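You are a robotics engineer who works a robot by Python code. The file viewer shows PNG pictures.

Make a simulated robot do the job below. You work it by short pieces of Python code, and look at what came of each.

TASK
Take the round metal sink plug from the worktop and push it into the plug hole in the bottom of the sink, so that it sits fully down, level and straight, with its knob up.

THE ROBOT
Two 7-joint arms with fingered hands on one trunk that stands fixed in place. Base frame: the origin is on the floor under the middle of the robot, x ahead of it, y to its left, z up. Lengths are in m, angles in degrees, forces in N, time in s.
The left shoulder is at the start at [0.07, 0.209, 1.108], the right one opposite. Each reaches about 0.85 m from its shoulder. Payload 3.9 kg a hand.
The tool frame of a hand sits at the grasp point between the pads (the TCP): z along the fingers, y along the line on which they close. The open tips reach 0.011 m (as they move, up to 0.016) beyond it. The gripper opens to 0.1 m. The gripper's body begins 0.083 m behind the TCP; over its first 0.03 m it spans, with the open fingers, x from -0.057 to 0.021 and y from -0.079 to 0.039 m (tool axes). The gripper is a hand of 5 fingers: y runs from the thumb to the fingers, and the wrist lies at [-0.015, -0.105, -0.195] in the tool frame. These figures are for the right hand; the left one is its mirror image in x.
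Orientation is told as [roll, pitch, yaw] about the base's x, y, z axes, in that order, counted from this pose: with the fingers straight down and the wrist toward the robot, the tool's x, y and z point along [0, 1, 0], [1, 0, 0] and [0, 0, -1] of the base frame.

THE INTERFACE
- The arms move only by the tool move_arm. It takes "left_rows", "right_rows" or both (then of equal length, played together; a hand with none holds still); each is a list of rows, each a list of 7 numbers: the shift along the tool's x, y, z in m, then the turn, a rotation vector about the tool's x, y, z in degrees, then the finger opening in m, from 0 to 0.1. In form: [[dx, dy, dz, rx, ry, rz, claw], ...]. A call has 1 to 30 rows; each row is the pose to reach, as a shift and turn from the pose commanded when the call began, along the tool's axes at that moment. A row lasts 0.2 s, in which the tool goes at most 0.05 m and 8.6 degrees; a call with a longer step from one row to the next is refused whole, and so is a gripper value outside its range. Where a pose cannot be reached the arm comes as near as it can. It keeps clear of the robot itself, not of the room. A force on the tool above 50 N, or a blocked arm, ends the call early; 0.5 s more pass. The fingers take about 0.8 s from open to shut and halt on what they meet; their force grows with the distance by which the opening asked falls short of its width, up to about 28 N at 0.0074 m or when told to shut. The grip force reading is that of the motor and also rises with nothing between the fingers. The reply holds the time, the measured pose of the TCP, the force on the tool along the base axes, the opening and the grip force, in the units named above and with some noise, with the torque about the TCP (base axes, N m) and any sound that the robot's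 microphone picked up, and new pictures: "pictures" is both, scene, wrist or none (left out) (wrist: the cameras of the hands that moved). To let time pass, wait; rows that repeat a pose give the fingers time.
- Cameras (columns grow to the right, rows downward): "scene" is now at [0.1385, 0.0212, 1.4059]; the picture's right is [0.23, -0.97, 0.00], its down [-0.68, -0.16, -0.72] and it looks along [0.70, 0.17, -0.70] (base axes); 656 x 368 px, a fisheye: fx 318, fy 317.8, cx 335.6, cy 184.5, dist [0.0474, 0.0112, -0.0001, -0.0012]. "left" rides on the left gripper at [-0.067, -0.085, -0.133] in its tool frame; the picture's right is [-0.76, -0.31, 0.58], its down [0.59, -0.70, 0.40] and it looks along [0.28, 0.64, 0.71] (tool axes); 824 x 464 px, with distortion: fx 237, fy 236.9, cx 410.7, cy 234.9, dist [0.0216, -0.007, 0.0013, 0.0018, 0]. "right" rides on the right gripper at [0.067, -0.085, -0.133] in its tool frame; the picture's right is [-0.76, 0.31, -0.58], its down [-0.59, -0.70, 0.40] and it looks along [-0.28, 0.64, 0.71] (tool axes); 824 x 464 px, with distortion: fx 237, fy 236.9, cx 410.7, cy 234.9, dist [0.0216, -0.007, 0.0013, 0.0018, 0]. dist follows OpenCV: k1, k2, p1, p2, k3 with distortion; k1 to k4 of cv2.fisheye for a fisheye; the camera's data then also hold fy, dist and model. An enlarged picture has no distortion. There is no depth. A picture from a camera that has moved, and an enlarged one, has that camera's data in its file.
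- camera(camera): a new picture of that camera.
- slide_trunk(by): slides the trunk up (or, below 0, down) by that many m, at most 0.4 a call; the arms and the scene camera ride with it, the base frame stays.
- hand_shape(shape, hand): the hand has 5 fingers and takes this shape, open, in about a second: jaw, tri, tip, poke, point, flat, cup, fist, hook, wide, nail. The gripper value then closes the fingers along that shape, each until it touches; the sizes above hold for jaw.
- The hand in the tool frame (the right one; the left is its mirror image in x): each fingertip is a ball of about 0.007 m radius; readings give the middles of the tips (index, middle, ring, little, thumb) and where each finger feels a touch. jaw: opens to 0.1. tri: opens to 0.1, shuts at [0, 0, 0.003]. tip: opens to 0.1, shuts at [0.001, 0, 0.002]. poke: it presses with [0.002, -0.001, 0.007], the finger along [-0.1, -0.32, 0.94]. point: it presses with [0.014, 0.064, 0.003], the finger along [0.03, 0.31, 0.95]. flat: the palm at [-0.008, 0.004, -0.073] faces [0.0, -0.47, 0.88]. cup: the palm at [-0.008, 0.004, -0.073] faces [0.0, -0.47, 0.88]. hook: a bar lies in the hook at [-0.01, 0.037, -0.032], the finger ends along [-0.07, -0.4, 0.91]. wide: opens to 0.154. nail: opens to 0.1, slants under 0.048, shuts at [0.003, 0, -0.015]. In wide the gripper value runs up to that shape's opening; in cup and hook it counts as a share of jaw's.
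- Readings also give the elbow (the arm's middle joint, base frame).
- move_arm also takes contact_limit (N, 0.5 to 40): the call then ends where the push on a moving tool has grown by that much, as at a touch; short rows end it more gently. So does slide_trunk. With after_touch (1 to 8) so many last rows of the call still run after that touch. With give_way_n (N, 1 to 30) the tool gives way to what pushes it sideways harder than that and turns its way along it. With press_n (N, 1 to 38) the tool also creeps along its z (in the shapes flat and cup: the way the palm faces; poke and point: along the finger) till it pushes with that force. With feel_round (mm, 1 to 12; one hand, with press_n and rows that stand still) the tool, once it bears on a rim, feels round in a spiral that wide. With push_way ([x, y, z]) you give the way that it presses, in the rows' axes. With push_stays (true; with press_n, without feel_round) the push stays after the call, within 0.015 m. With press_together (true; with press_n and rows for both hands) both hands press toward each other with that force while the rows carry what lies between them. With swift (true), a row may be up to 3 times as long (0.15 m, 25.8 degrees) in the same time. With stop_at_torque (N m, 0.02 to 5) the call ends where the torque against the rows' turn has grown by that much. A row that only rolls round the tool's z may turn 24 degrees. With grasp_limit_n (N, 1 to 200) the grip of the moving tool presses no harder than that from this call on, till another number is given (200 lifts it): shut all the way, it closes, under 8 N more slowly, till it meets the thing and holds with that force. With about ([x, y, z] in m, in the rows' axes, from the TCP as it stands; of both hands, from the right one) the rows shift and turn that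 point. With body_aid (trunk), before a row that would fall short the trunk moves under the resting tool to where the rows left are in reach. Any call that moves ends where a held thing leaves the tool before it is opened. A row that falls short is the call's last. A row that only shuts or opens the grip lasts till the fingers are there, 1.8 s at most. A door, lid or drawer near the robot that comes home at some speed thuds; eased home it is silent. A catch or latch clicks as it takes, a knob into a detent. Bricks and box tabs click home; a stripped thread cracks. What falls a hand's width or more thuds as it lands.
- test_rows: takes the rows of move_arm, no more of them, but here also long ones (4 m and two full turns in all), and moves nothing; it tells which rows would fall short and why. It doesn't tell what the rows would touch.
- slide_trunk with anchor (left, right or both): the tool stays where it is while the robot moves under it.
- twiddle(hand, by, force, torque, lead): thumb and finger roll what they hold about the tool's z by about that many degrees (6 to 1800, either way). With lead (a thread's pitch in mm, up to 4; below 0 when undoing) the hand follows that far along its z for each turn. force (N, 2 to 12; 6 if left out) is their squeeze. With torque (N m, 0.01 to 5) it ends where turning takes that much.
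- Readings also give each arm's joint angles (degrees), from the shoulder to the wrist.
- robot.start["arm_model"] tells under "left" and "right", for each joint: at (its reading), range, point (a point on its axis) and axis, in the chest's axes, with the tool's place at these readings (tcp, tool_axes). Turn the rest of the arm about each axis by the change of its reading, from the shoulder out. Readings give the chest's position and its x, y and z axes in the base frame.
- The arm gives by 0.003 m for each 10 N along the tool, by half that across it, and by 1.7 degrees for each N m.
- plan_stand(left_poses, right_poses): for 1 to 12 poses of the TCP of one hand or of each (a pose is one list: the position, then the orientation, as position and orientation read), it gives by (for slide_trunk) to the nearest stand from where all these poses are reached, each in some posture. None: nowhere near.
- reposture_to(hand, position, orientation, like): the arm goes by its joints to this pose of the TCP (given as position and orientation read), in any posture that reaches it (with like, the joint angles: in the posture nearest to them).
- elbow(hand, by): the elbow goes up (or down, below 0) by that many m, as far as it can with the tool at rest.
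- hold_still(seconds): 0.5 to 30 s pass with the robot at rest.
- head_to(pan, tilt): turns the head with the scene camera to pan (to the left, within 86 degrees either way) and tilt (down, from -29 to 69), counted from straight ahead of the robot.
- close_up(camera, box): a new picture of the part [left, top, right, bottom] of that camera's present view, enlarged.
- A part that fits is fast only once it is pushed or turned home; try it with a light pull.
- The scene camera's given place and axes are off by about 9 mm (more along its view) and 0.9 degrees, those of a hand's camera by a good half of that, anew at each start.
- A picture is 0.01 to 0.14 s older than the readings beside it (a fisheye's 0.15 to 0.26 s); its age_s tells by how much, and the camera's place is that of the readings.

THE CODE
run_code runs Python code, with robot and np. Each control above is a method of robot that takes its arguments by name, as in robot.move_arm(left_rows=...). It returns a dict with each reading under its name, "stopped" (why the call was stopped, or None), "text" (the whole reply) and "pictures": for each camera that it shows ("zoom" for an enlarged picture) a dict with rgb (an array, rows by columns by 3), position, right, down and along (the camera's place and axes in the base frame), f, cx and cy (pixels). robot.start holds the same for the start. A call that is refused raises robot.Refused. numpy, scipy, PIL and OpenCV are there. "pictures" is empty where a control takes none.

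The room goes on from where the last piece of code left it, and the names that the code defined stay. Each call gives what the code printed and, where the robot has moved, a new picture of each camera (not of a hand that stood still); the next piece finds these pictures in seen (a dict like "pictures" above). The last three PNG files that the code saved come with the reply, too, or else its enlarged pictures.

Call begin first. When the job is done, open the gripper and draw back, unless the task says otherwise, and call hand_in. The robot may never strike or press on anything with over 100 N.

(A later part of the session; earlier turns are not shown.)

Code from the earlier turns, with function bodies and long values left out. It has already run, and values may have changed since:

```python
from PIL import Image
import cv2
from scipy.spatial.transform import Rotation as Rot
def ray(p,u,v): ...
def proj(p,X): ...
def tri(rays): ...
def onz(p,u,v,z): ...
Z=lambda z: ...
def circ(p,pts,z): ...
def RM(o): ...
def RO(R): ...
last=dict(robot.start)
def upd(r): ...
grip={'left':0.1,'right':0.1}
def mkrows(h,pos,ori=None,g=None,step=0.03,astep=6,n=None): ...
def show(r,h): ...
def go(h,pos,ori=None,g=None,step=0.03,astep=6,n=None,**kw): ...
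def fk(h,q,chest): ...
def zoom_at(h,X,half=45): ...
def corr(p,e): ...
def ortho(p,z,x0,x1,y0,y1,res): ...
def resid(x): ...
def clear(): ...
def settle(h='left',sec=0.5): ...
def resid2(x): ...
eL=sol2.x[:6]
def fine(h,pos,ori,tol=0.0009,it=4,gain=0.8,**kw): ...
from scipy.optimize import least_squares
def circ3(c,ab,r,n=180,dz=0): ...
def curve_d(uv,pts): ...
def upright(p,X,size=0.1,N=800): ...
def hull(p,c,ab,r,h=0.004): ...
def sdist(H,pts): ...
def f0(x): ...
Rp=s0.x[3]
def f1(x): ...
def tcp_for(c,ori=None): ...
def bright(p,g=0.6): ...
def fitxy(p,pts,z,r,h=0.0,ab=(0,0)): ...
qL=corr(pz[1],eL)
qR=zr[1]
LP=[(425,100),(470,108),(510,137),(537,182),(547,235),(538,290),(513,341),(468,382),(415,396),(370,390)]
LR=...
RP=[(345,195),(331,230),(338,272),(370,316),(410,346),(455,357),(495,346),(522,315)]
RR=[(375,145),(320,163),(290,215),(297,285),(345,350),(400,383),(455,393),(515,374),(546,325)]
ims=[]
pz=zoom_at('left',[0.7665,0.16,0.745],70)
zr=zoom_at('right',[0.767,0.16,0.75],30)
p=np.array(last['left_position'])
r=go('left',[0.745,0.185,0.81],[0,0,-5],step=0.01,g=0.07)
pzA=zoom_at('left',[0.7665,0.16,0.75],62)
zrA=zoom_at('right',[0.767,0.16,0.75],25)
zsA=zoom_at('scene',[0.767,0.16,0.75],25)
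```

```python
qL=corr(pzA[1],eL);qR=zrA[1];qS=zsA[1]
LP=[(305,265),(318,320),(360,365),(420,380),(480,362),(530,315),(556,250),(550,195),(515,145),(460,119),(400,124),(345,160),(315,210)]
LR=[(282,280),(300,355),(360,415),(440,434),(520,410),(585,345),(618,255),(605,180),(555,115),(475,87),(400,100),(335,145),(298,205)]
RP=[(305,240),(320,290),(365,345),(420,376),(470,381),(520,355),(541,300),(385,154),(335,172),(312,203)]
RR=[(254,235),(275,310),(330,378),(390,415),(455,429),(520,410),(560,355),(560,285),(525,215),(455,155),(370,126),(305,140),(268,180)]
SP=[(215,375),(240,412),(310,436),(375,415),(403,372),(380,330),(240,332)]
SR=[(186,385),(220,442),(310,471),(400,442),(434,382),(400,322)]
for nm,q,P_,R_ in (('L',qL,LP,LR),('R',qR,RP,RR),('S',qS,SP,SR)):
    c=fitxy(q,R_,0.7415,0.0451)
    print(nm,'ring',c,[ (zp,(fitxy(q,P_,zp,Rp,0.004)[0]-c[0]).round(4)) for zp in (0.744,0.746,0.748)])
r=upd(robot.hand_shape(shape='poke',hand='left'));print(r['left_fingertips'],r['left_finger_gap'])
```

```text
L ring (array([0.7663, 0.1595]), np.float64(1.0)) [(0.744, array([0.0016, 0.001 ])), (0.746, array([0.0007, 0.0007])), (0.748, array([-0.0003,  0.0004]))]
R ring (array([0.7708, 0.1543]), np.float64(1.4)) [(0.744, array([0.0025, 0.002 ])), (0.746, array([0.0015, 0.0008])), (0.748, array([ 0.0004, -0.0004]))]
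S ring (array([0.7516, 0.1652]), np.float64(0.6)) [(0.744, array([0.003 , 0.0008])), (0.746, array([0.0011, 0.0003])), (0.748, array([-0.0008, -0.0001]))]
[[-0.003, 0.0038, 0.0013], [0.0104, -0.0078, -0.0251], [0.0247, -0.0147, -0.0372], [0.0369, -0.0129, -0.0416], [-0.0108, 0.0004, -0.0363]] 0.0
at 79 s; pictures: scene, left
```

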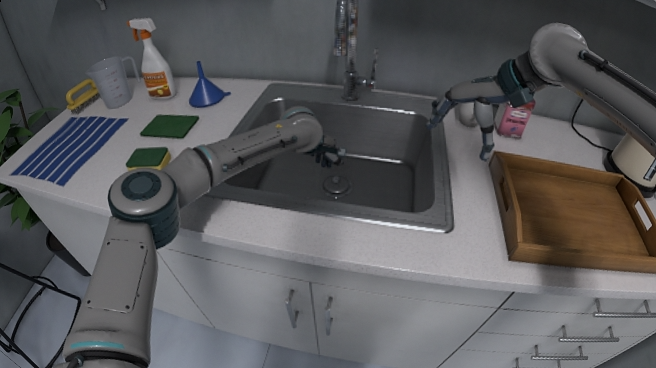

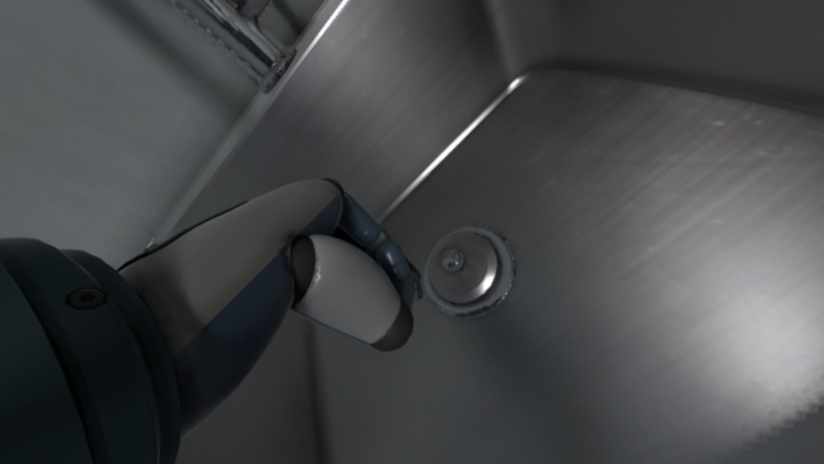

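```python
grip['left']=0.0
oriP=[0,0,-5]
tip=np.array(last['left_fingertips'][0])
def tip_at(z): return np.array([0.7665,0.1598,z])-RM(oriP)@tip
r=go('left',tip_at(0.80),oriP,step=0.006)
r=go('left',tip_at(0.785),oriP,step=0.003,contact_limit=3)
fine('left',tip_at(0.785),oriP,contact_limit=3)
p=np.array(last['left_position'])
r=go('left',p+[0,0,-0.016],None,step=0.001,contact_limit=2.5);r=settle();print(r['left_mean force'],r.get('left_touch'),r['left_fingertips'][0])
pz=zoom_at('left',[0.7665,0.16,0.755],70)
boxR=[342,192,396,240]
zr0=Z(robot.close_up(camera='right',box=boxR))
Image.fromarray(bright(pz[1])).save('a.png');Image.fromarray(bright(zr0)).save('b.png')
```

```text
left pos [0.7627, 0.1633, 0.802] ori [-0.2, -0.1, -4.9] F [0.4, -0.5, -0.3] T [0.02, 0.02, 0.0] gap 0.0 gf 0.0 elb [0.3436, 0.2977, 1.0631] stopped None
left pos [0.7629, 0.1628, 0.7853] ori [-0.1, 0.4, -5.4] F [-0.5, 0.6, 0.1] T [0.01, 0.0, 0.0] gap 0.0 gf 0.0 elb [0.3491, 0.2907, 1.0515] stopped None
left pos [0.7615, 0.1653, 0.788] ori [0.0, 0.4, -5.4] F [-0.6, 0.1, -0.1] T [-0.01, -0.01, -0.01] gap 0.0 gf 0.0 elb [0.3464, 0.2945, 1.0507] stopped None
left pos [0.7642, 0.1637, 0.7863] ori [0.0, 0.4, -5.4] F [0.5, -0.7, -0.4] T [-0.02, 0.01, 0.01] gap 0.0 gf 0.0 elb [0.3488, 0.2924, 1.0488] stopped None
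left pos [0.7633, 0.162, 0.7857] ori [0.0, 0.4, -5.4] F [0.6, -0.2, -0.3] T [0.0, 0.01, 0.01] gap 0.0 gf 0.1 elb [0.347, 0.2937, 1.0512] stopped None
left pos [0.7636, 0.1643, 0.7857] ori [0.0, 0.4, -5.4] F [-0.5, 0.9, -0.1] T [-0.02, -0.02, -0.02] gap 0.0 gf 0.0 elb [0.3457, 0.2938, 1.0512] stopped None
left pos [0.764, 0.1639, 0.7743] ori [0.1, 0.4, -5.3] F [0.2, -0.1, 0.3] T [0.02, 0.0, 0.01] gap 0.0 gf 0.1 elb [0.3514, 0.2886, 1.045] stopped stopped in row 15 (left hand): the force on the tool changed by as much as was asked; the commanded pose now lies on the row's line, as far along as the tool got
left pos [0.7641, 0.1639, 0.7743] ori [0.1, 0.3, -5.4] F [-0.2, 0.1, 0.0] T [-0.02, 0.01, 0.0] gap 0.0 gf 0.1 elb [0.3514, 0.2886, 1.045] stopped None
[-0.02, 0.17, 0.9] [[-0.0044, 0.0049, 0.0081], None, None, None, None] [-0.003, 0.0014, -0.0002]
at 89 s; pictures: scene, left, a.png, b.png
```

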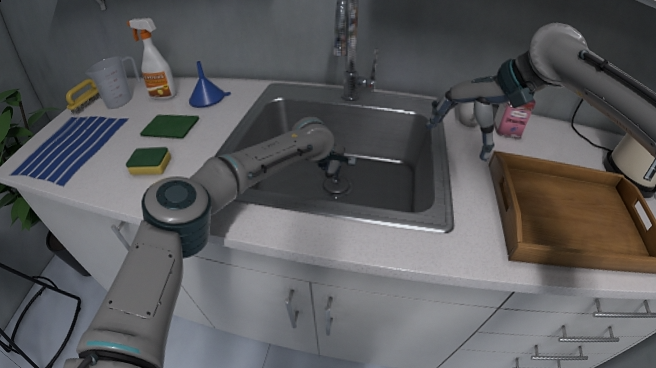

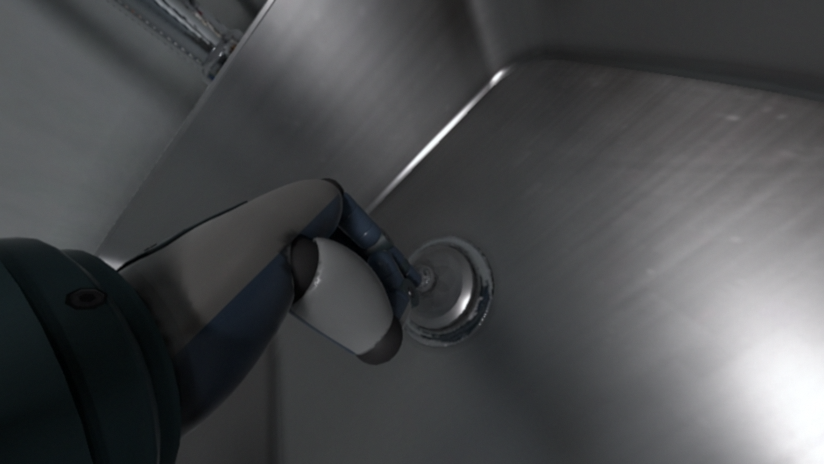

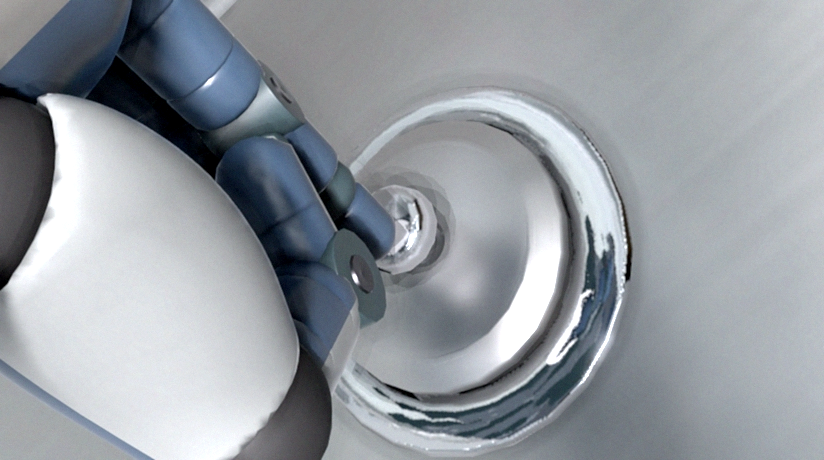

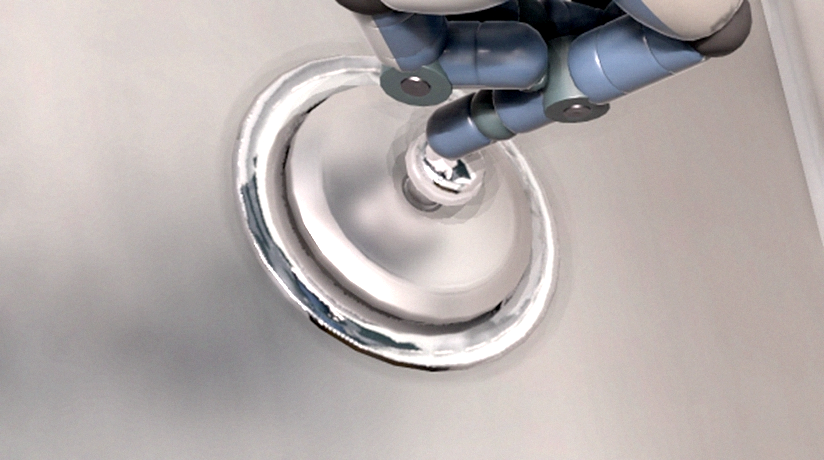

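```python
zp_=[zr0]
for F in (6,12):
    r=upd(robot.move_arm(left_rows=[[0,0,0,0,0,0,0.0]]*10,press_n=F,push_way=[0,0,1]));show(r,'left')
    tp=np.array(r['left_position'])+RM(r['left_orientation'])@np.array(r['left_fingertips'][0])
    print(r.get('left_mean force'),r.get('left_touch'),r['left_fingertips'][0],tp.round(4),{k:v for k,v in r.items() if 'sound' in k or 'hear' in k})
    zp_.append(Z(robot.close_up(camera='right',box=boxR)))
    if r['stopped'] or np.hypot(*r['left_mean force'][:2])>3: break
Image.fromarray(np.hstack([bright(z)[20:400,200:620] for z in zp_])).save('b.png')
```

```text
left pos [0.7641, 0.1638, 0.7745] ori [-0.1, 0.1, -5.3] F [0.2, 0.9, 5.9] T [-0.02, -0.03, -0.05] gap 0.0 gf 0.0 elb [0.3492, 0.2885, 1.045] stopped None
[0.34, 0.74, 5.19] [[-0.0062, 0.0033, 0.0076], None, None, None, None] [-0.0031, 0.0011, 0.0003] [0.7649 0.1606 0.7742] {}
left pos [0.7641, 0.1637, 0.7744] ori [-0.2, -0.1, -5.3] F [-1.5, 1.8, 10.6] T [-0.05, -0.05, 0.01] gap 0.0 gf 0.0 elb [0.3492, 0.2885, 1.045] stopped None
[-0.29, 1.88, 10.99] [[-0.0064, 0.0035, 0.0077], None, None, None, None] [-0.0031, 0.0011, 0.0003] [0.7649 0.1605 0.7741] {}
at 94 s; pictures: scene, b.png
```

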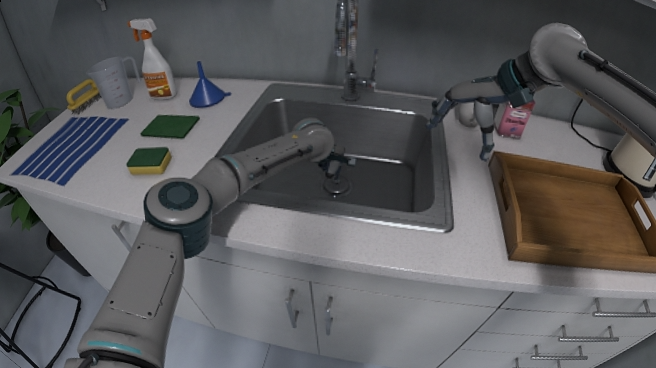

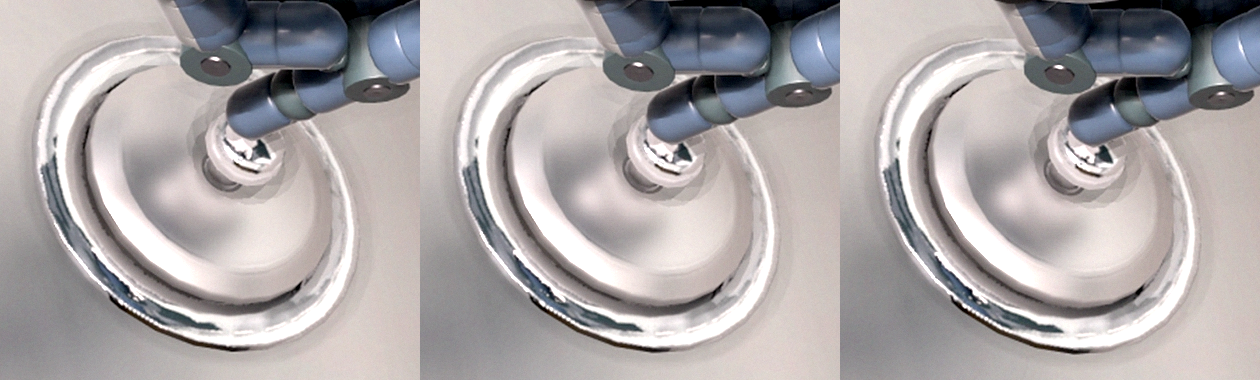

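```python
zp_=[zr0]
for F in (18,25):
    r=upd(robot.move_arm(left_rows=[[0,0,0,0,0,0,0.0]]*10,press_n=F,push_way=[0,0,1]));show(r,'left')
    tp=np.array(r['left_position'])+RM(r['left_orientation'])@np.array(r['left_fingertips'][0])
    print(r.get('left_mean force'),r.get('left_touch'),r['left_fingertips'][0],tp.round(4),[k for k in r if k not in robot.start])
    zp_.append(Z(robot.close_up(camera='right',box=boxR)))
    if r['stopped'] or np.hypot(*r['left_mean force'][:2])>5: break
clear()
Image.fromarray(np.hstack([bright(z)[20:400,200:620] for z in zp_])).save('b.png')
```

```text
left pos [0.7654, 0.1627, 0.7735] ori [-0.3, -0.4, -5.3] F [4.6, 3.1, 17.0] T [-0.08, -0.06, 0.03] gap 0.0 gf 0.0 elb [0.3456, 0.2875, 1.0441] stopped None
[0.69, 2.25, 17.29] [[-0.0062, 0.0032, 0.0064], None, None, None, None] [-0.0028, 0.0001, -0.0013] [0.7652 0.1599 0.7748] ['left_mean force', 'left_touch', 'right_mean force', "left joints allow a turn about the tool's z of"]
left pos [0.7658, 0.1634, 0.7491] ori [-0.5, -0.3, -5.3] F [-0.3, 2.3, 22.8] T [-0.11, 0.03, -0.05] gap 0.0 gf 0.1 elb [0.3487, 0.2749, 1.0303] stopped None
[2.61, 1.31, 15.15] [[-0.0075, -0.0101, 0.0017], None, None, None, None] [-0.0046, -0.0106, -0.0057] [0.7548 0.1599 0.7548] ['left_mean force', 'left_touch', 'right_mean force', "left joints allow a turn about the tool's z of"]
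q [85.1, 19.1, 71.7, 40.7, -80.4, -44.5, 35.5] chest [-0.0037, -0.0003, 1.0633] wrist [0.66  0.189 0.941] forearm at rim [0.555 0.218 0.971]
at 99 s; pictures: scene, left, b.png
```

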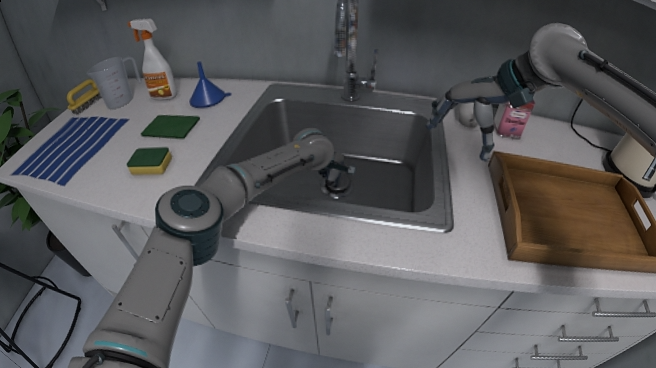

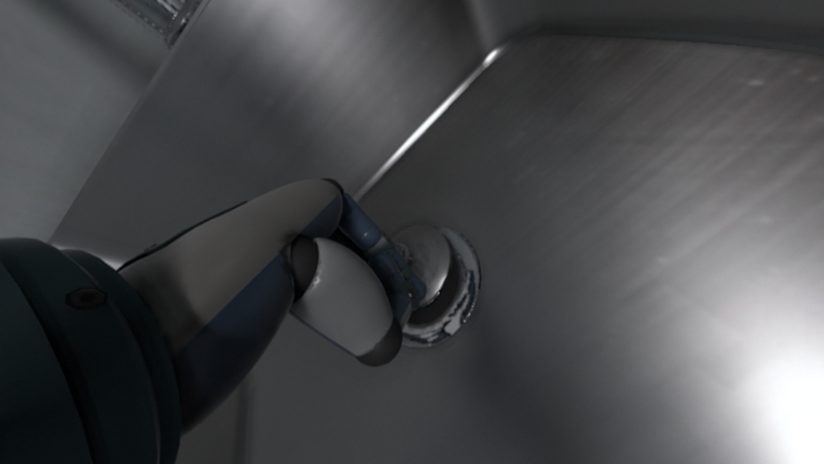

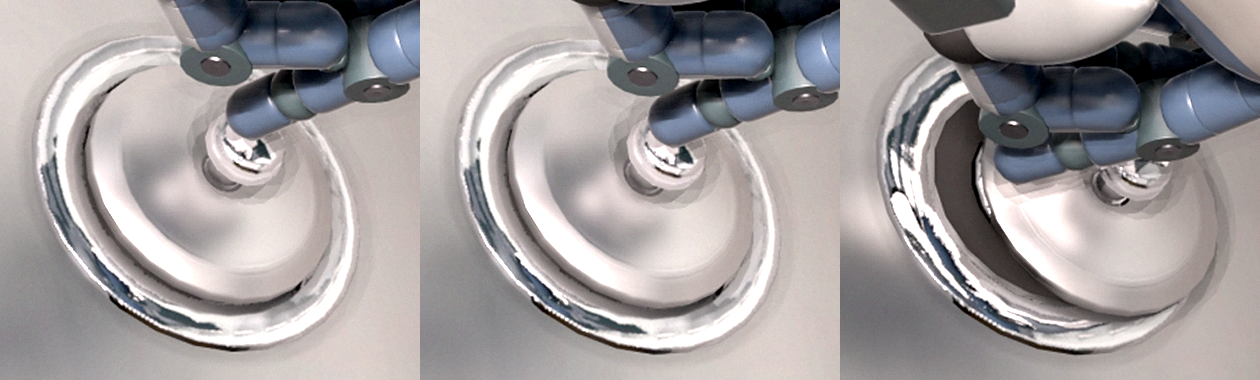

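```python
rows=[[0,-0.001,-0.002,0,0,0,0],[0,-0.002,-0.004,0,0,0,0],[0,-0.004,-0.007,0,0,0,0],[0,-0.006,-0.010,0,0,0,0],[0,-0.008,-0.014,0,0,0,0],[0,-0.010,-0.02,0,0,0,0],[0,-0.011,-0.028,0,0,0,0],[0,-0.012,-0.038,0,0,0,0],[0,-0.012,-0.05,0,0,0,0]]
r=upd(robot.move_arm(left_rows=rows));show(r,'left')
r=go('left',[0.748,0.183,0.815],[0,0,-5],step=0.01)
r=upd(robot.hand_shape(shape='tri',hand='left'));grip['left']=0.1;settle()
pzA=zoom_at('left',[0.772,0.16,0.75],62)
zrA=zoom_at('right',[0.772,0.16,0.75],25)
zsA=zoom_at('scene',[0.78,0.16,0.75],25)
Image.fromarray(bright(pzA[1])).save('a.png');Image.fromarray(bright(zrA[1])).save('b.png');Image.fromarray(bright(zsA[1])).save('c.png')
```

```text
left pos [0.752, 0.1633, 0.785] ori [0.1, 0.3, -5.4] F [0.5, -0.4, 0.2] T [0.01, 0.03, -0.02] gap 0.0 gf 0.1 elb [0.3423, 0.3047, 1.062] stopped None
left pos [0.7492, 0.1838, 0.8141] ori [0.1, 0.4, -5.0] F [0.7, -0.6, -0.2] T [-0.03, -0.03, -0.01] gap 0.0 gf 0.1 elb [0.3377, 0.3281, 1.0742] stopped None
left pos [0.7492, 0.1836, 0.8137] ori [0.1, 0.4, -5.0] F [0.1, 0.0, 0.3] T [0.01, 0.03, -0.01] gap 0.0989 gf 0.0 elb [0.3353, 0.3242, 1.073] stopped None
at 104 s; pictures: scene, right, left, a.png, b.png, c.png
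```

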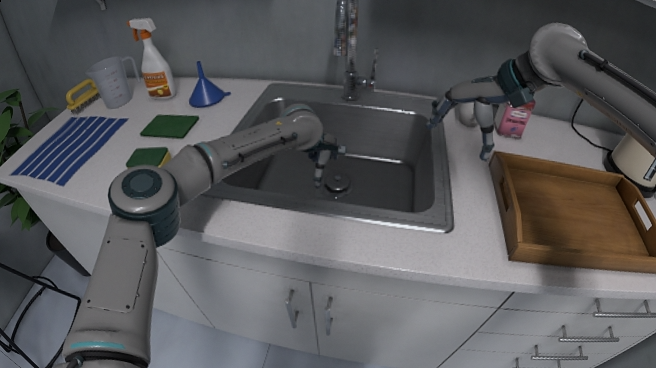

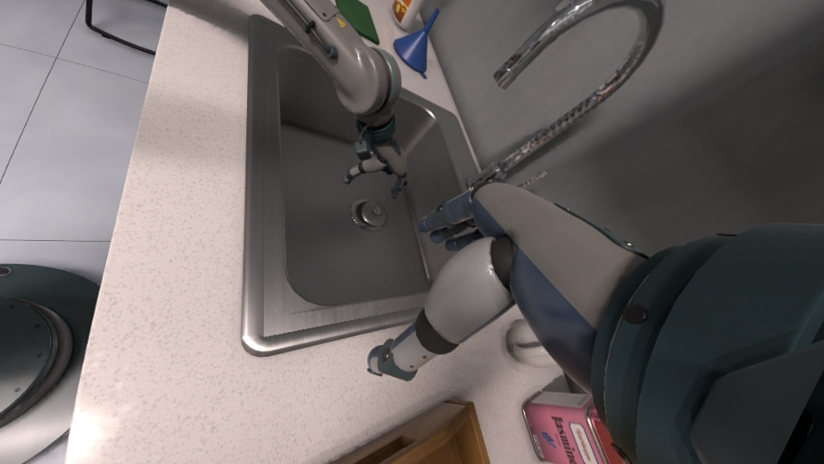

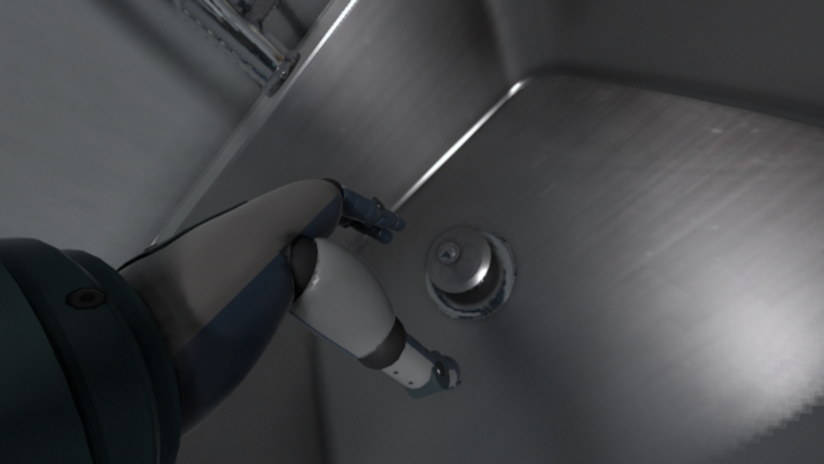

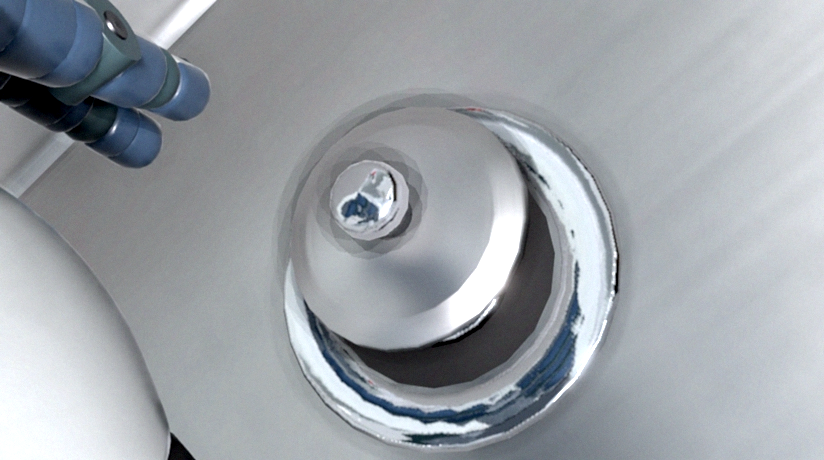

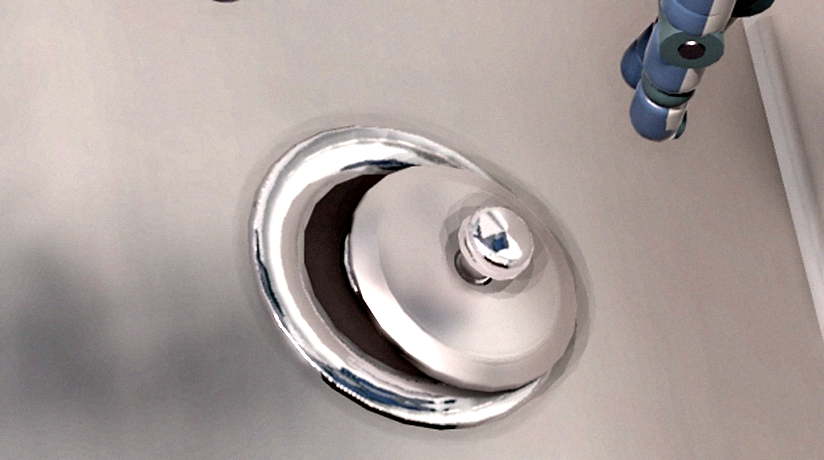

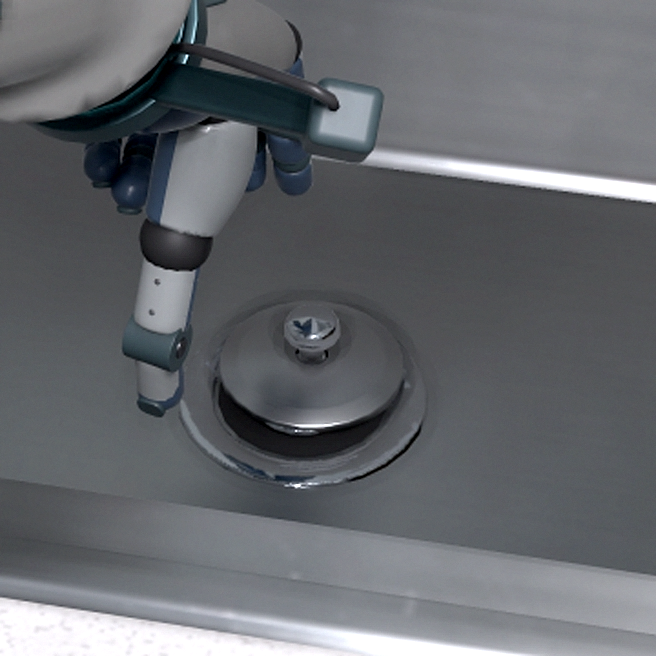

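```python
old=dict(q=(qL,qR,qS),P=(LP,RP,SP),R=(LR,RR,SR),K=((381,216),(460,224),(308,329)))
qL2=corr(pzA[1],eL);qR2=zrA[1];qS2=zsA[1]
LP2=[(291,245),(303,295),(340,337),(390,351),(450,336),(500,295),(528,230),(522,175),(490,130),(440,108),(380,112),(325,150)]
LR2=[(285,295),(303,370),(360,428),(440,450),(520,426),(585,360),(618,270),(605,200),(555,132),(480,107)]
RP2=[(350,245),(362,295),(405,352),(460,384),(505,391),(550,372),(577,320),(420,165),(380,180),(357,210)]
RR2=[(249,235),(270,310),(325,378),(385,415),(450,429),(515,410),(450,155),(365,126),(300,140),(263,180)]
SP2=[(218,370),(243,406),(312,429),(377,408),(405,365),(382,325),(243,327)]
SR2=[(180,402),(214,459),(302,488),(393,459),(427,399)]
new=dict(q=(qL2,qR2,qS2),P=(LP2,RP2,SP2),R=(LR2,RR2,SR2),K=((365,196),(498,235),(311,325)))
def seat(D):
    qs=[]
    for q,R_ in zip(D['q'],D['R']):
        f=lambda x:sdist(hull(q,x,(0,0),0.0451,1e-5),R_)
        c=least_squares(lambda x:np.r_[f(x),(x[2]-0.7415)/0.003],[0.767,0.16,0.7415],diff_step=1e-4,x_scale=0.001).x
        q=dict(q);q['position']=q['position']-(c-[0.7665,0.1597,0.7415]);qs.append(q)
    def f(x):
        c=x[:3];ab=x[3:5]-1;out=[]
        for q,P_,K_ in zip(qs,D['P'],D['K']):
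            out+=list(sdist(hull(q,c,ab,Rp),P_)/1.5)
            out+=list((proj(q,c+Rot.from_rotvec([*ab,0]).apply([0,0,0.022]))[0]-K_)/2.5)
        return np.array(out)
    s_=least_squares(f,[0.77,0.16,0.747,1,1],diff_step=1e-5,x_scale=[.001]*3+[.01]*2)
    sd=np.sqrt(np.diag(np.linalg.inv(s_.jac.T@s_.jac)))
    print('offset',(s_.x[:3]-[0.7665,0.1597,0.7415]).round(4),'tilt',np.degrees(s_.x[3:5]-1).round(1),'sd',sd[:3].round(4),np.degrees(sd[3:]).round(1),'rms',np.std(s_.fun).round(2))
    return s_.x
xo=seat(old);xn=seat(new)
```

```text
offset [0.0008 0.0005 0.0042] tilt [-1.8  1.4] sd [0.0002 0.0002 0.0004] [0.5 0.4] rms 1.28
offset [ 0.0139 -0.0001  0.0033] tilt [-1.9  1.5] sd [0.0003 0.0002 0.0004] [0.5 0.5] rms 1.73
at 104 s; pictures: none, as the robot has not moved
```

```python
c=fitxy(qL2,LP2,0.7465,Rp,0.004)[0];print(c,fitxy(qL2,LR2,0.7415,0.0451))
oriG=[0,0,-5]
G=np.array([c[0]+0.0008,c[1],0.764])
r=go('left',G+[0,0,0.035],oriG,g=0.04,step=0.008)
fine('left',G+[0,0,0.02],oriG,tol=0.0015,it=2,contact_limit=3)
p=np.array(last['left_position'])
r=go('left',G,None,step=0.002,contact_limit=3)
fine('left',G,oriG,contact_limit=3);clear()
pz=zoom_at('left',G,55)
zr=zoom_at('right',[0.772,0.16,0.755],25)
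Image.fromarray(bright(pz[1])).save('a.png');Image.fromarray(bright(zr[1])).save('b.png')
```

```text
[0.7806 0.1612] (array([0.7677, 0.1614]), np.float64(1.7))
left pos [0.7796, 0.1616, 0.7986] ori [-0.2, -0.2, -5.1] F [-0.1, -0.9, 0.3] T [0.01, 0.0, -0.01] gap 0.0401 gf 0.1 elb [0.3545, 0.2701, 1.0474] stopped None
left pos [0.781, 0.1617, 0.7868] ori [-0.2, -0.3, -5.0] F [-0.5, -0.6, -0.1] T [0.02, 0.0, 0.02] gap 0.0397 gf 0.0 elb [0.3558, 0.2651, 1.0441] stopped None
left pos [0.7814, 0.1606, 0.785] ori [-0.2, -0.3, -5.1] F [-0.1, 0.6, -0.5] T [0.0, 0.0, 0.04] gap 0.0397 gf 0.1 elb [0.3521, 0.2631, 1.0422] stopped None
left pos [0.7828, 0.162, 0.7647] ori [-0.2, -0.3, -5.1] F [-0.2, -0.2, -0.2] T [-0.01, 0.01, -0.01] gap 0.0397 gf 0.0 elb [0.3545, 0.2561, 1.0316] stopped None
left pos [0.7807, 0.1622, 0.7649] ori [-0.2, -0.3, -5.1] F [-0.3, -0.1, -0.1] T [0.0, 0.0, -0.01] gap 0.0397 gf 0.1 elb [0.3539, 0.2561, 1.0295] stopped None
left pos [0.7815, 0.1605, 0.7629] ori [-0.2, -0.3, -5.0] F [0.3, -0.1, -1.0] T [-0.02, 0.02, -0.03] gap 0.0397 gf 0.0 elb [0.3533, 0.2543, 1.032] stopped None
left pos [0.781, 0.161, 0.7643] ori [-0.2, -0.3, -5.1] F [0.3, 0.4, -0.7] T [-0.01, 0.0, 0.0] gap 0.0397 gf 0.0 elb [0.3533, 0.2525, 1.0276] stopped None
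q [85.0, 14.6, 73.7, 32.3, -76.1, -47.0, 30.3] chest [-0.0002, -0.0001, 1.0627] wrist [0.677 0.186 0.958] forearm at rim [0.555 0.211 0.985]
at 113 s; pictures: scene, left, a.png, b.png
```

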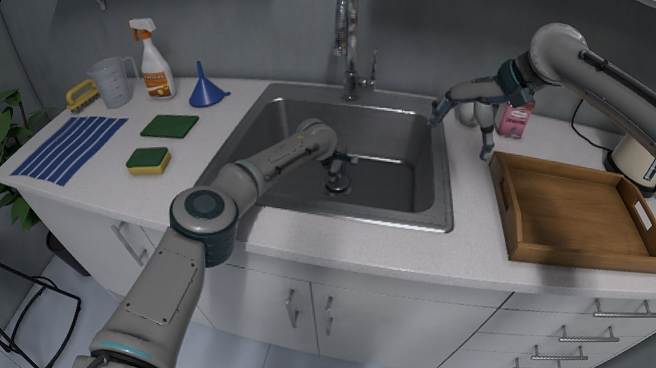

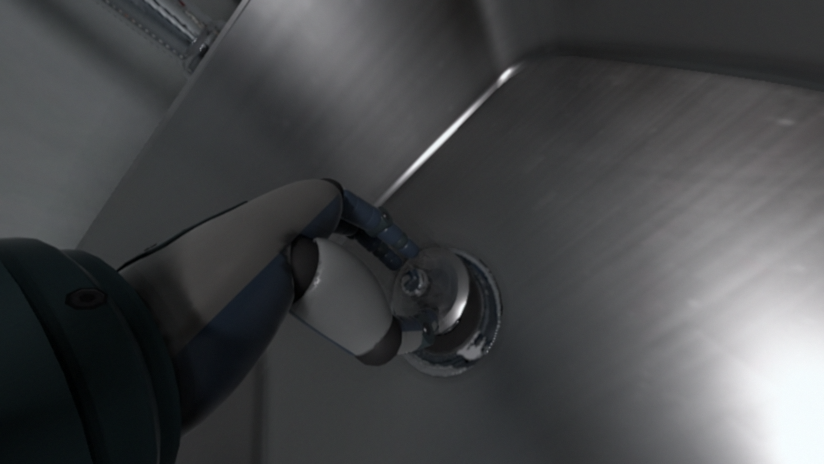

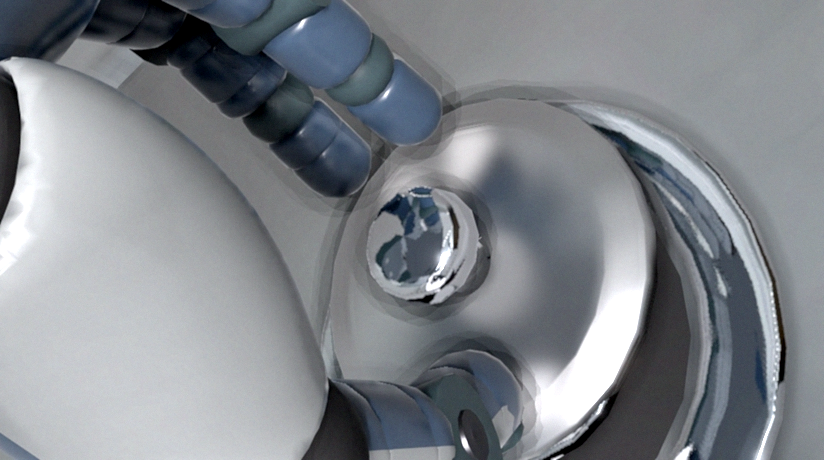

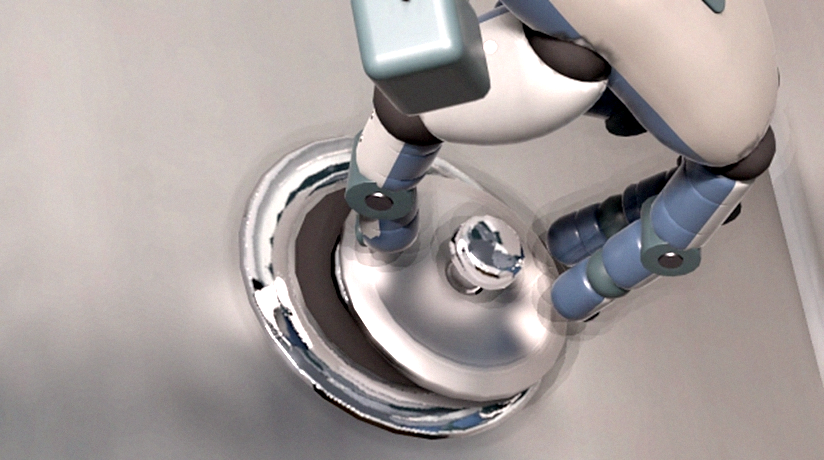

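```python
grip['left']=0.0
r=upd(robot.move_arm(left_rows=[[0,0,0,0,0,0,0.0]]*3,grasp_limit_n=10));show(r,'left');print(r.get('left_touch'))
p=np.array(last['left_position'])
r=go('left',p+[0,0,0.007],None,step=0.002);print(r.get('left_touch'))
tgt=np.array([0.7685,0.1600,0.770])
r=go('left',tgt,None,step=0.002,contact_limit=3)
fine('left',tgt,None,contact_limit=3);r=settle();print(r['left_mean force'],r.get('left_touch'))
T=np.array(last['left_position'])
pz=zoom_at('left',T-[0,0,0.025],70)
zr=zoom_at('right',[0.767,0.16,0.75],25)
Image.fromarray(bright(pz[1])).save('a.png');Image.fromarray(bright(zr[1])).save('b.png')
```

```text
left pos [0.781, 0.1609, 0.7641] ori [-0.2, -0.3, -5.1] F [-0.5, 0.1, 0.3] T [0.01, 0.0, -0.01] gap 0.015 gf 7.5 elb [0.3533, 0.2525, 1.0276] stopped None
[[-0.0057, 0.0101, 0.003], [0.0057, 0.0063, 0.003], None, None, [-0.0013, -0.0096, 0.003]]
left pos [0.7811, 0.1616, 0.7711] ori [-0.2, -0.3, -5.1] F [0.0, -1.5, 0.3] T [0.0, -0.03, 0.02] gap 0.0123 gf 10.2 elb [0.3541, 0.2589, 1.0358] stopped None
[[-0.0052, 0.0104, 0.003], [0.0056, 0.0068, 0.004], None, None, [0.0005, -0.0107, 0.0034]]
left pos [0.7686, 0.1594, 0.7688] ori [-0.3, -0.3, -5.0] F [0.4, 0.0, -0.5] T [-0.02, 0.01, -0.01] gap 0.0139 gf 10.6 elb [0.3517, 0.278, 1.0439] stopped None
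left pos [0.7696, 0.1594, 0.7709] ori [-0.2, -0.3, -5.1] F [0.0, -0.2, -0.8] T [0.0, -0.04, 0.03] gap 0.0114 gf 10.0 elb [0.3517, 0.2826, 1.0457] stopped None
left pos [0.7668, 0.1601, 0.7706] ori [-0.2, -0.3, -5.1] F [0.8, 0.6, -0.4] T [-0.03, -0.05, 0.0] gap 0.0113 gf 10.3 elb [0.3483, 0.283, 1.0456] stopped None
left pos [0.7689, 0.1605, 0.7701] ori [-0.2, -0.3, -5.1] F [0.1, 0.1, 0.3] T [0.01, -0.03, 0.0] gap 0.0118 gf 10.1 elb [0.3518, 0.2795, 1.0474] stopped None
left pos [0.769, 0.1604, 0.77] ori [-0.2, -0.3, -5.1] F [0.2, -0.5, -0.9] T [-0.02, 0.03, 0.0] gap 0.0118 gf 9.5 elb [0.3465, 0.2803, 1.0444] stopped None
[-0.07, 0.17, -0.23] [[-0.0051, 0.0083, 0.003], [0.0059, 0.0056, 0.0039], None, None, [0.0014, -0.0113, 0.0025]]
at 121 s; pictures: scene, left, a.png, b.png
```

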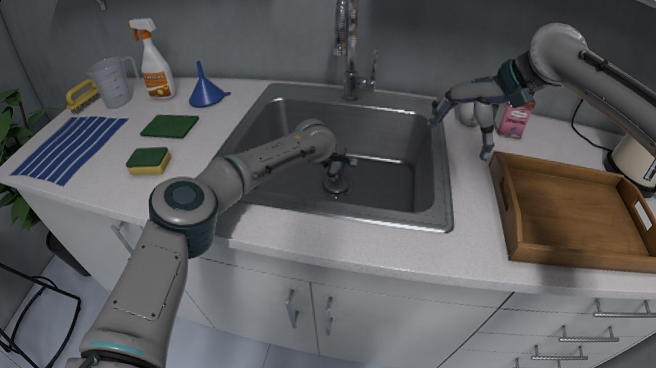

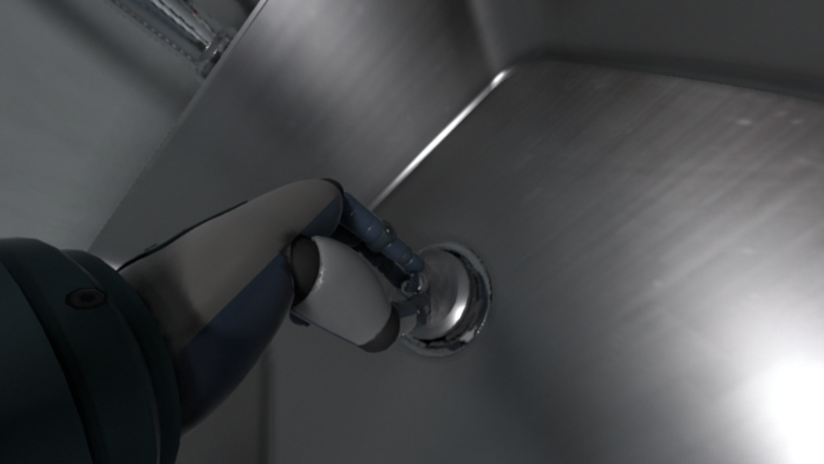

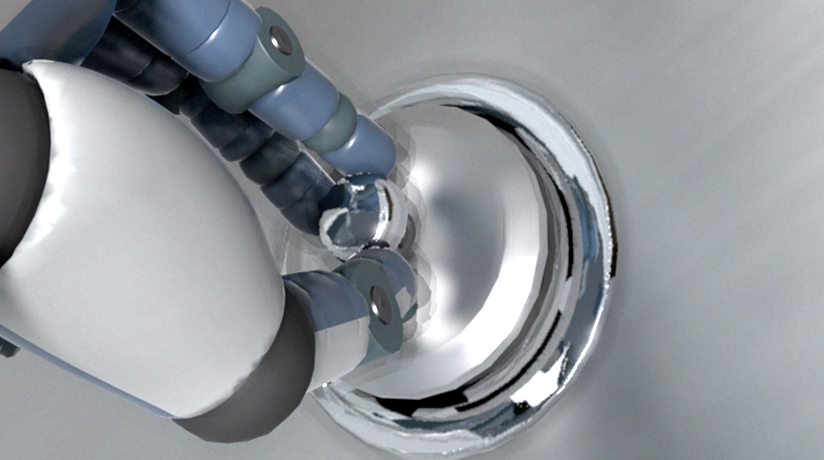

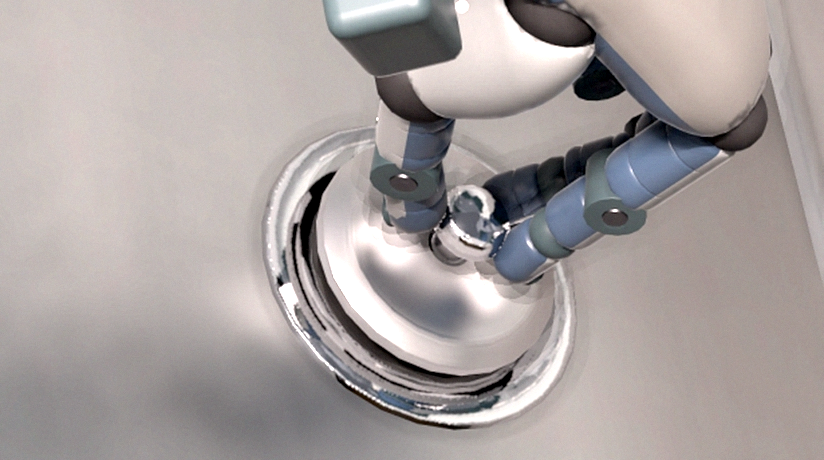

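```python
p=np.array(last['left_position'])
r=go('left',p+[0,0,-0.012],None,step=0.001,contact_limit=2.0)
r=settle();print(r['left_mean force'],r.get('left_touch'))
T=np.array(last['left_position'])
pz=zoom_at('left',[0.7665,0.16,0.745],74)
zr=zoom_at('right',[0.767,0.16,0.75],25)
Image.fromarray(bright(pz[1])).save('a.png');Image.fromarray(bright(zr[1])).save('b.png')
```

```text
left pos [0.7695, 0.1604, 0.7639] ori [-0.3, -0.3, -5.1] F [0.6, 0.2, 0.4] T [-0.04, 0.0, -0.01] gap 0.0115 gf 10.3 elb [0.3496, 0.276, 1.0407] stopped stopped in row 10 (left hand): the force on the tool changed by as much as was asked; the commanded pose now lies on the row's line, as far along as the tool got
left pos [0.7696, 0.1605, 0.7639] ori [-0.3, -0.3, -5.1] F [-0.7, 0.4, 0.5] T [0.01, -0.02, 0.01] gap 0.0115 gf 10.1 elb [0.3496, 0.276, 1.0407] stopped None
[-0.54, 0.4, 0.59] [[-0.0046, 0.0092, 0.0029], [0.0056, 0.0053, 0.0029], None, None, [0.0, -0.0104, 0.0031]]
at 124 s; pictures: scene, left, a.png, b.png
```

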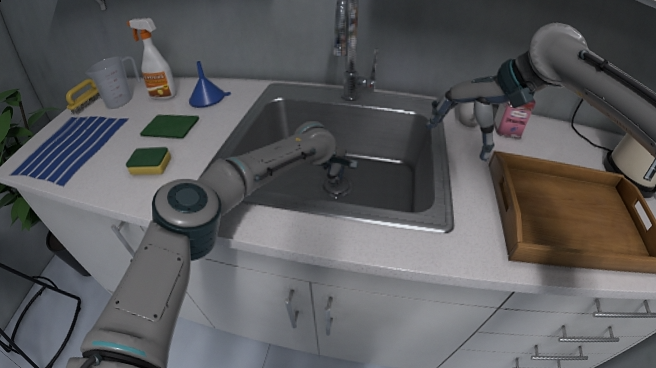

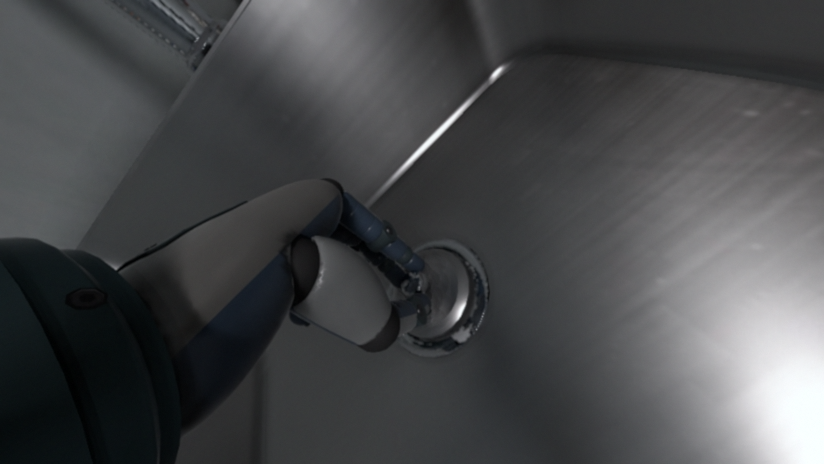

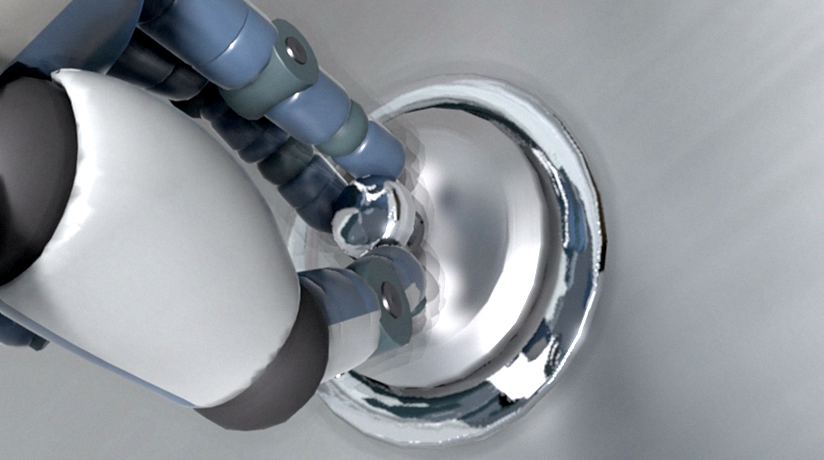

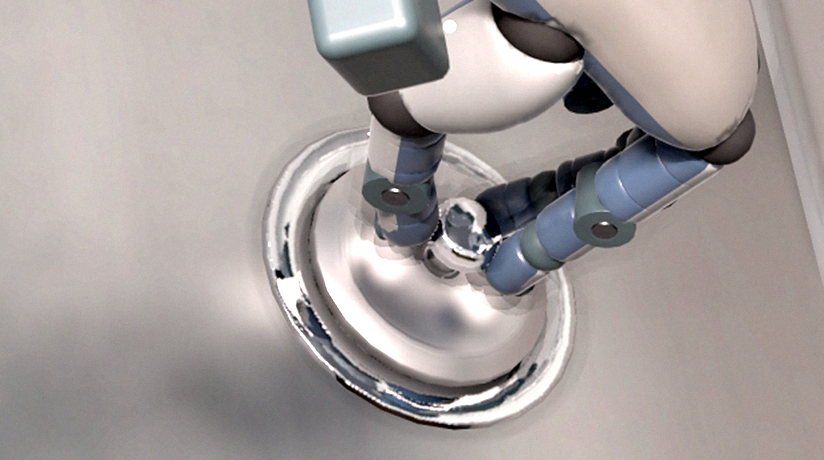

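```python
qL=corr(pz[1],eL);qR=zr[1]
LP=[(430,108),(475,116),(512,144),(537,186),(546,235),(538,287),(513,337),(470,374),(420,388),(378,383)]
LR=[(400,93),(455,73),(515,88),(565,130),(596,195),(605,255),(587,322),(547,385),(495,428),(425,446),(365,433),(325,403)]
RP=[(328,190),(311,230),(320,280),(358,335),(405,370),(455,385),(505,372),(538,335)]
RR=[(360,128),(298,152),(263,220),(275,305),(335,378),(395,415),(455,429),(530,408),(572,345)]
for nm,q,P_,R_ in (('L',qL,LP,LR),('R',qR,RP,RR)):
    c=fitxy(q,R_,0.7415,0.0451)
    print(nm,'ring',c,[ (zp,(fitxy(q,P_,zp,Rp,0.004)[0]-c[0]).round(4)) for zp in (0.744,0.746,0.748)])
ims=[]
for q,pts in ((zp_[2],None),(zrA[1],None)):
    im=ortho(dict(q,rgb=bright(q)),0.7415,0.715,0.845,0.10,0.21,0.0002)[0][:650,:550]
    for k in range(0,650,50): cv2.line(im,(0,k),(550,k),(0,160,0),1)
    ims.append(im)
Image.fromarray(np.hstack(ims)).save('o.png')
```

```text
L ring (array([0.7664, 0.1604]), np.float64(1.9)) [(0.744, array([0.0004, 0.0003])), (0.746, array([-0.0003, -0.0001])), (0.748, array([-0.0011, -0.0005]))]
R ring (array([0.7738, 0.1529]), np.float64(1.6)) [(0.744, array([0.0016, 0.0016])), (0.746, array([0.0006, 0.0005])), (0.748, array([-0.0005, -0.0006]))]
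at 124 s; pictures: o.png
```

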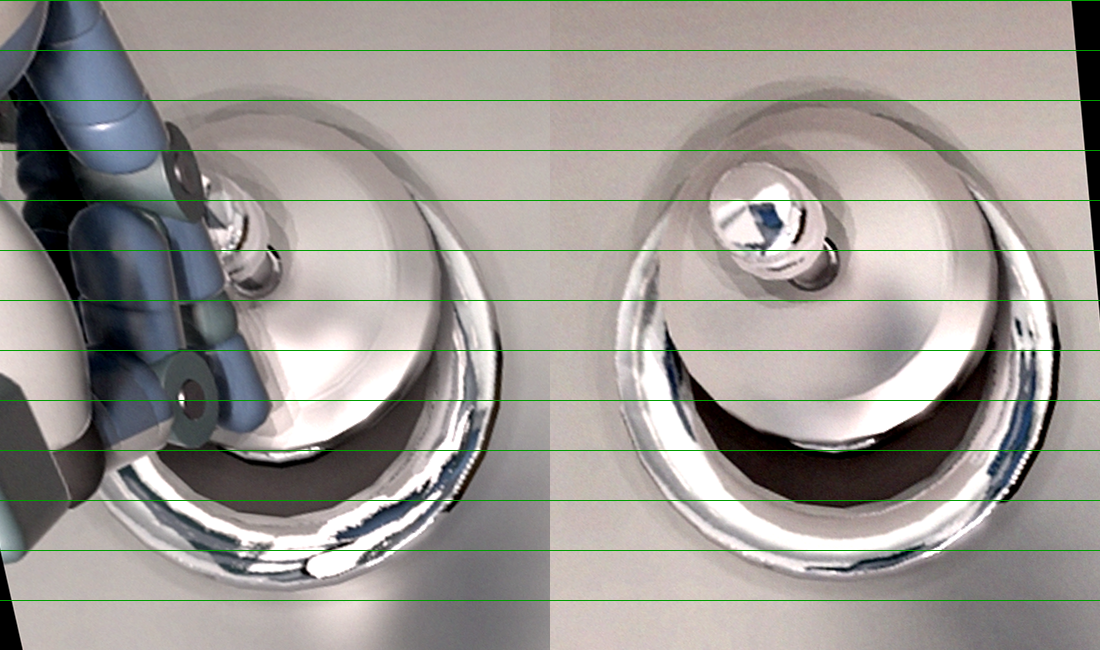

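```python
r=upd(robot.move_arm(left_rows=[[0,0,0,0,0,0,0.0]]*8,press_n=4));show(r,'left');print(r.get('left_mean force'),r.get('left_touch'))
grip['left']=0.04
r=upd(robot.move_arm(left_rows=[[0,0,-0.0005,0,0,0,0.02],[0,0,-0.001,0,0,0,0.03],[0,0,-0.001,0,0,0,0.04],[0,0,-0.001,0,0,0,0.04],[0,0,-0.001,0,0,0,0.04]]));show(r,'left');print(r.get('left_touch'))
p=np.array(last['left_position'])
r=go('left',p+[0,0,0.04],None,step=0.005)
r=go('left',[0.748,0.183,0.812],[0,0,-5],step=0.01)
r=upd(robot.hand_shape(shape='poke',hand='left'));grip['left']=0.0;settle()
pzA=zoom_at('left',[0.7665,0.16,0.75],62)
zrA=zoom_at('right',[0.767,0.16,0.75],25)
Image.fromarray(bright(pzA[1])).save('a.png');Image.fromarray(bright(zrA[1])).save('b.png')
```

```text
left pos [0.7688, 0.1597, 0.7625] ori [-0.1, -0.4, -4.9] F [-0.7, 0.8, 2.6] T [-0.02, 0.01, -0.03] gap 0.014 gf 10.0 elb [0.3522, 0.277, 1.0406] stopped None
[-0.51, 0.24, 2.93] [[-0.0053, 0.0088, 0.0031], [0.0052, 0.0054, 0.0031], None, None, [-0.0005, -0.0098, 0.0027]]
left pos [0.7699, 0.1607, 0.7628] ori [-0.1, -0.2, -5.0] F [-0.8, -0.1, 0.1] T [0.03, 0.02, -0.01] gap 0.0372 gf 0.1 elb [0.3522, 0.277, 1.0406] stopped None
None
left pos [0.7693, 0.1598, 0.8025] ori [-0.2, -0.2, -5.0] F [1.6, -0.1, 0.9] T [-0.05, -0.01, 0.03] gap 0.0372 gf 0.1 elb [0.3485, 0.2848, 1.0666] stopped None
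left pos [0.7482, 0.1826, 0.8119] ori [0.4, -0.1, -5.0] F [1.0, 0.3, 0.0] T [-0.01, -0.02, 0.03] gap 0.0372 gf 0.1 elb [0.3363, 0.3256, 1.0752] stopped None
left pos [0.7482, 0.1827, 0.812] ori [0.4, -0.1, -5.0] F [-0.2, 0.0, -0.7] T [-0.02, 0.01, -0.01] gap 0.0 gf 0.0 elb [0.3363, 0.3256, 1.0752] stopped None
at 135 s; pictures: scene, left, a.png, b.png
```

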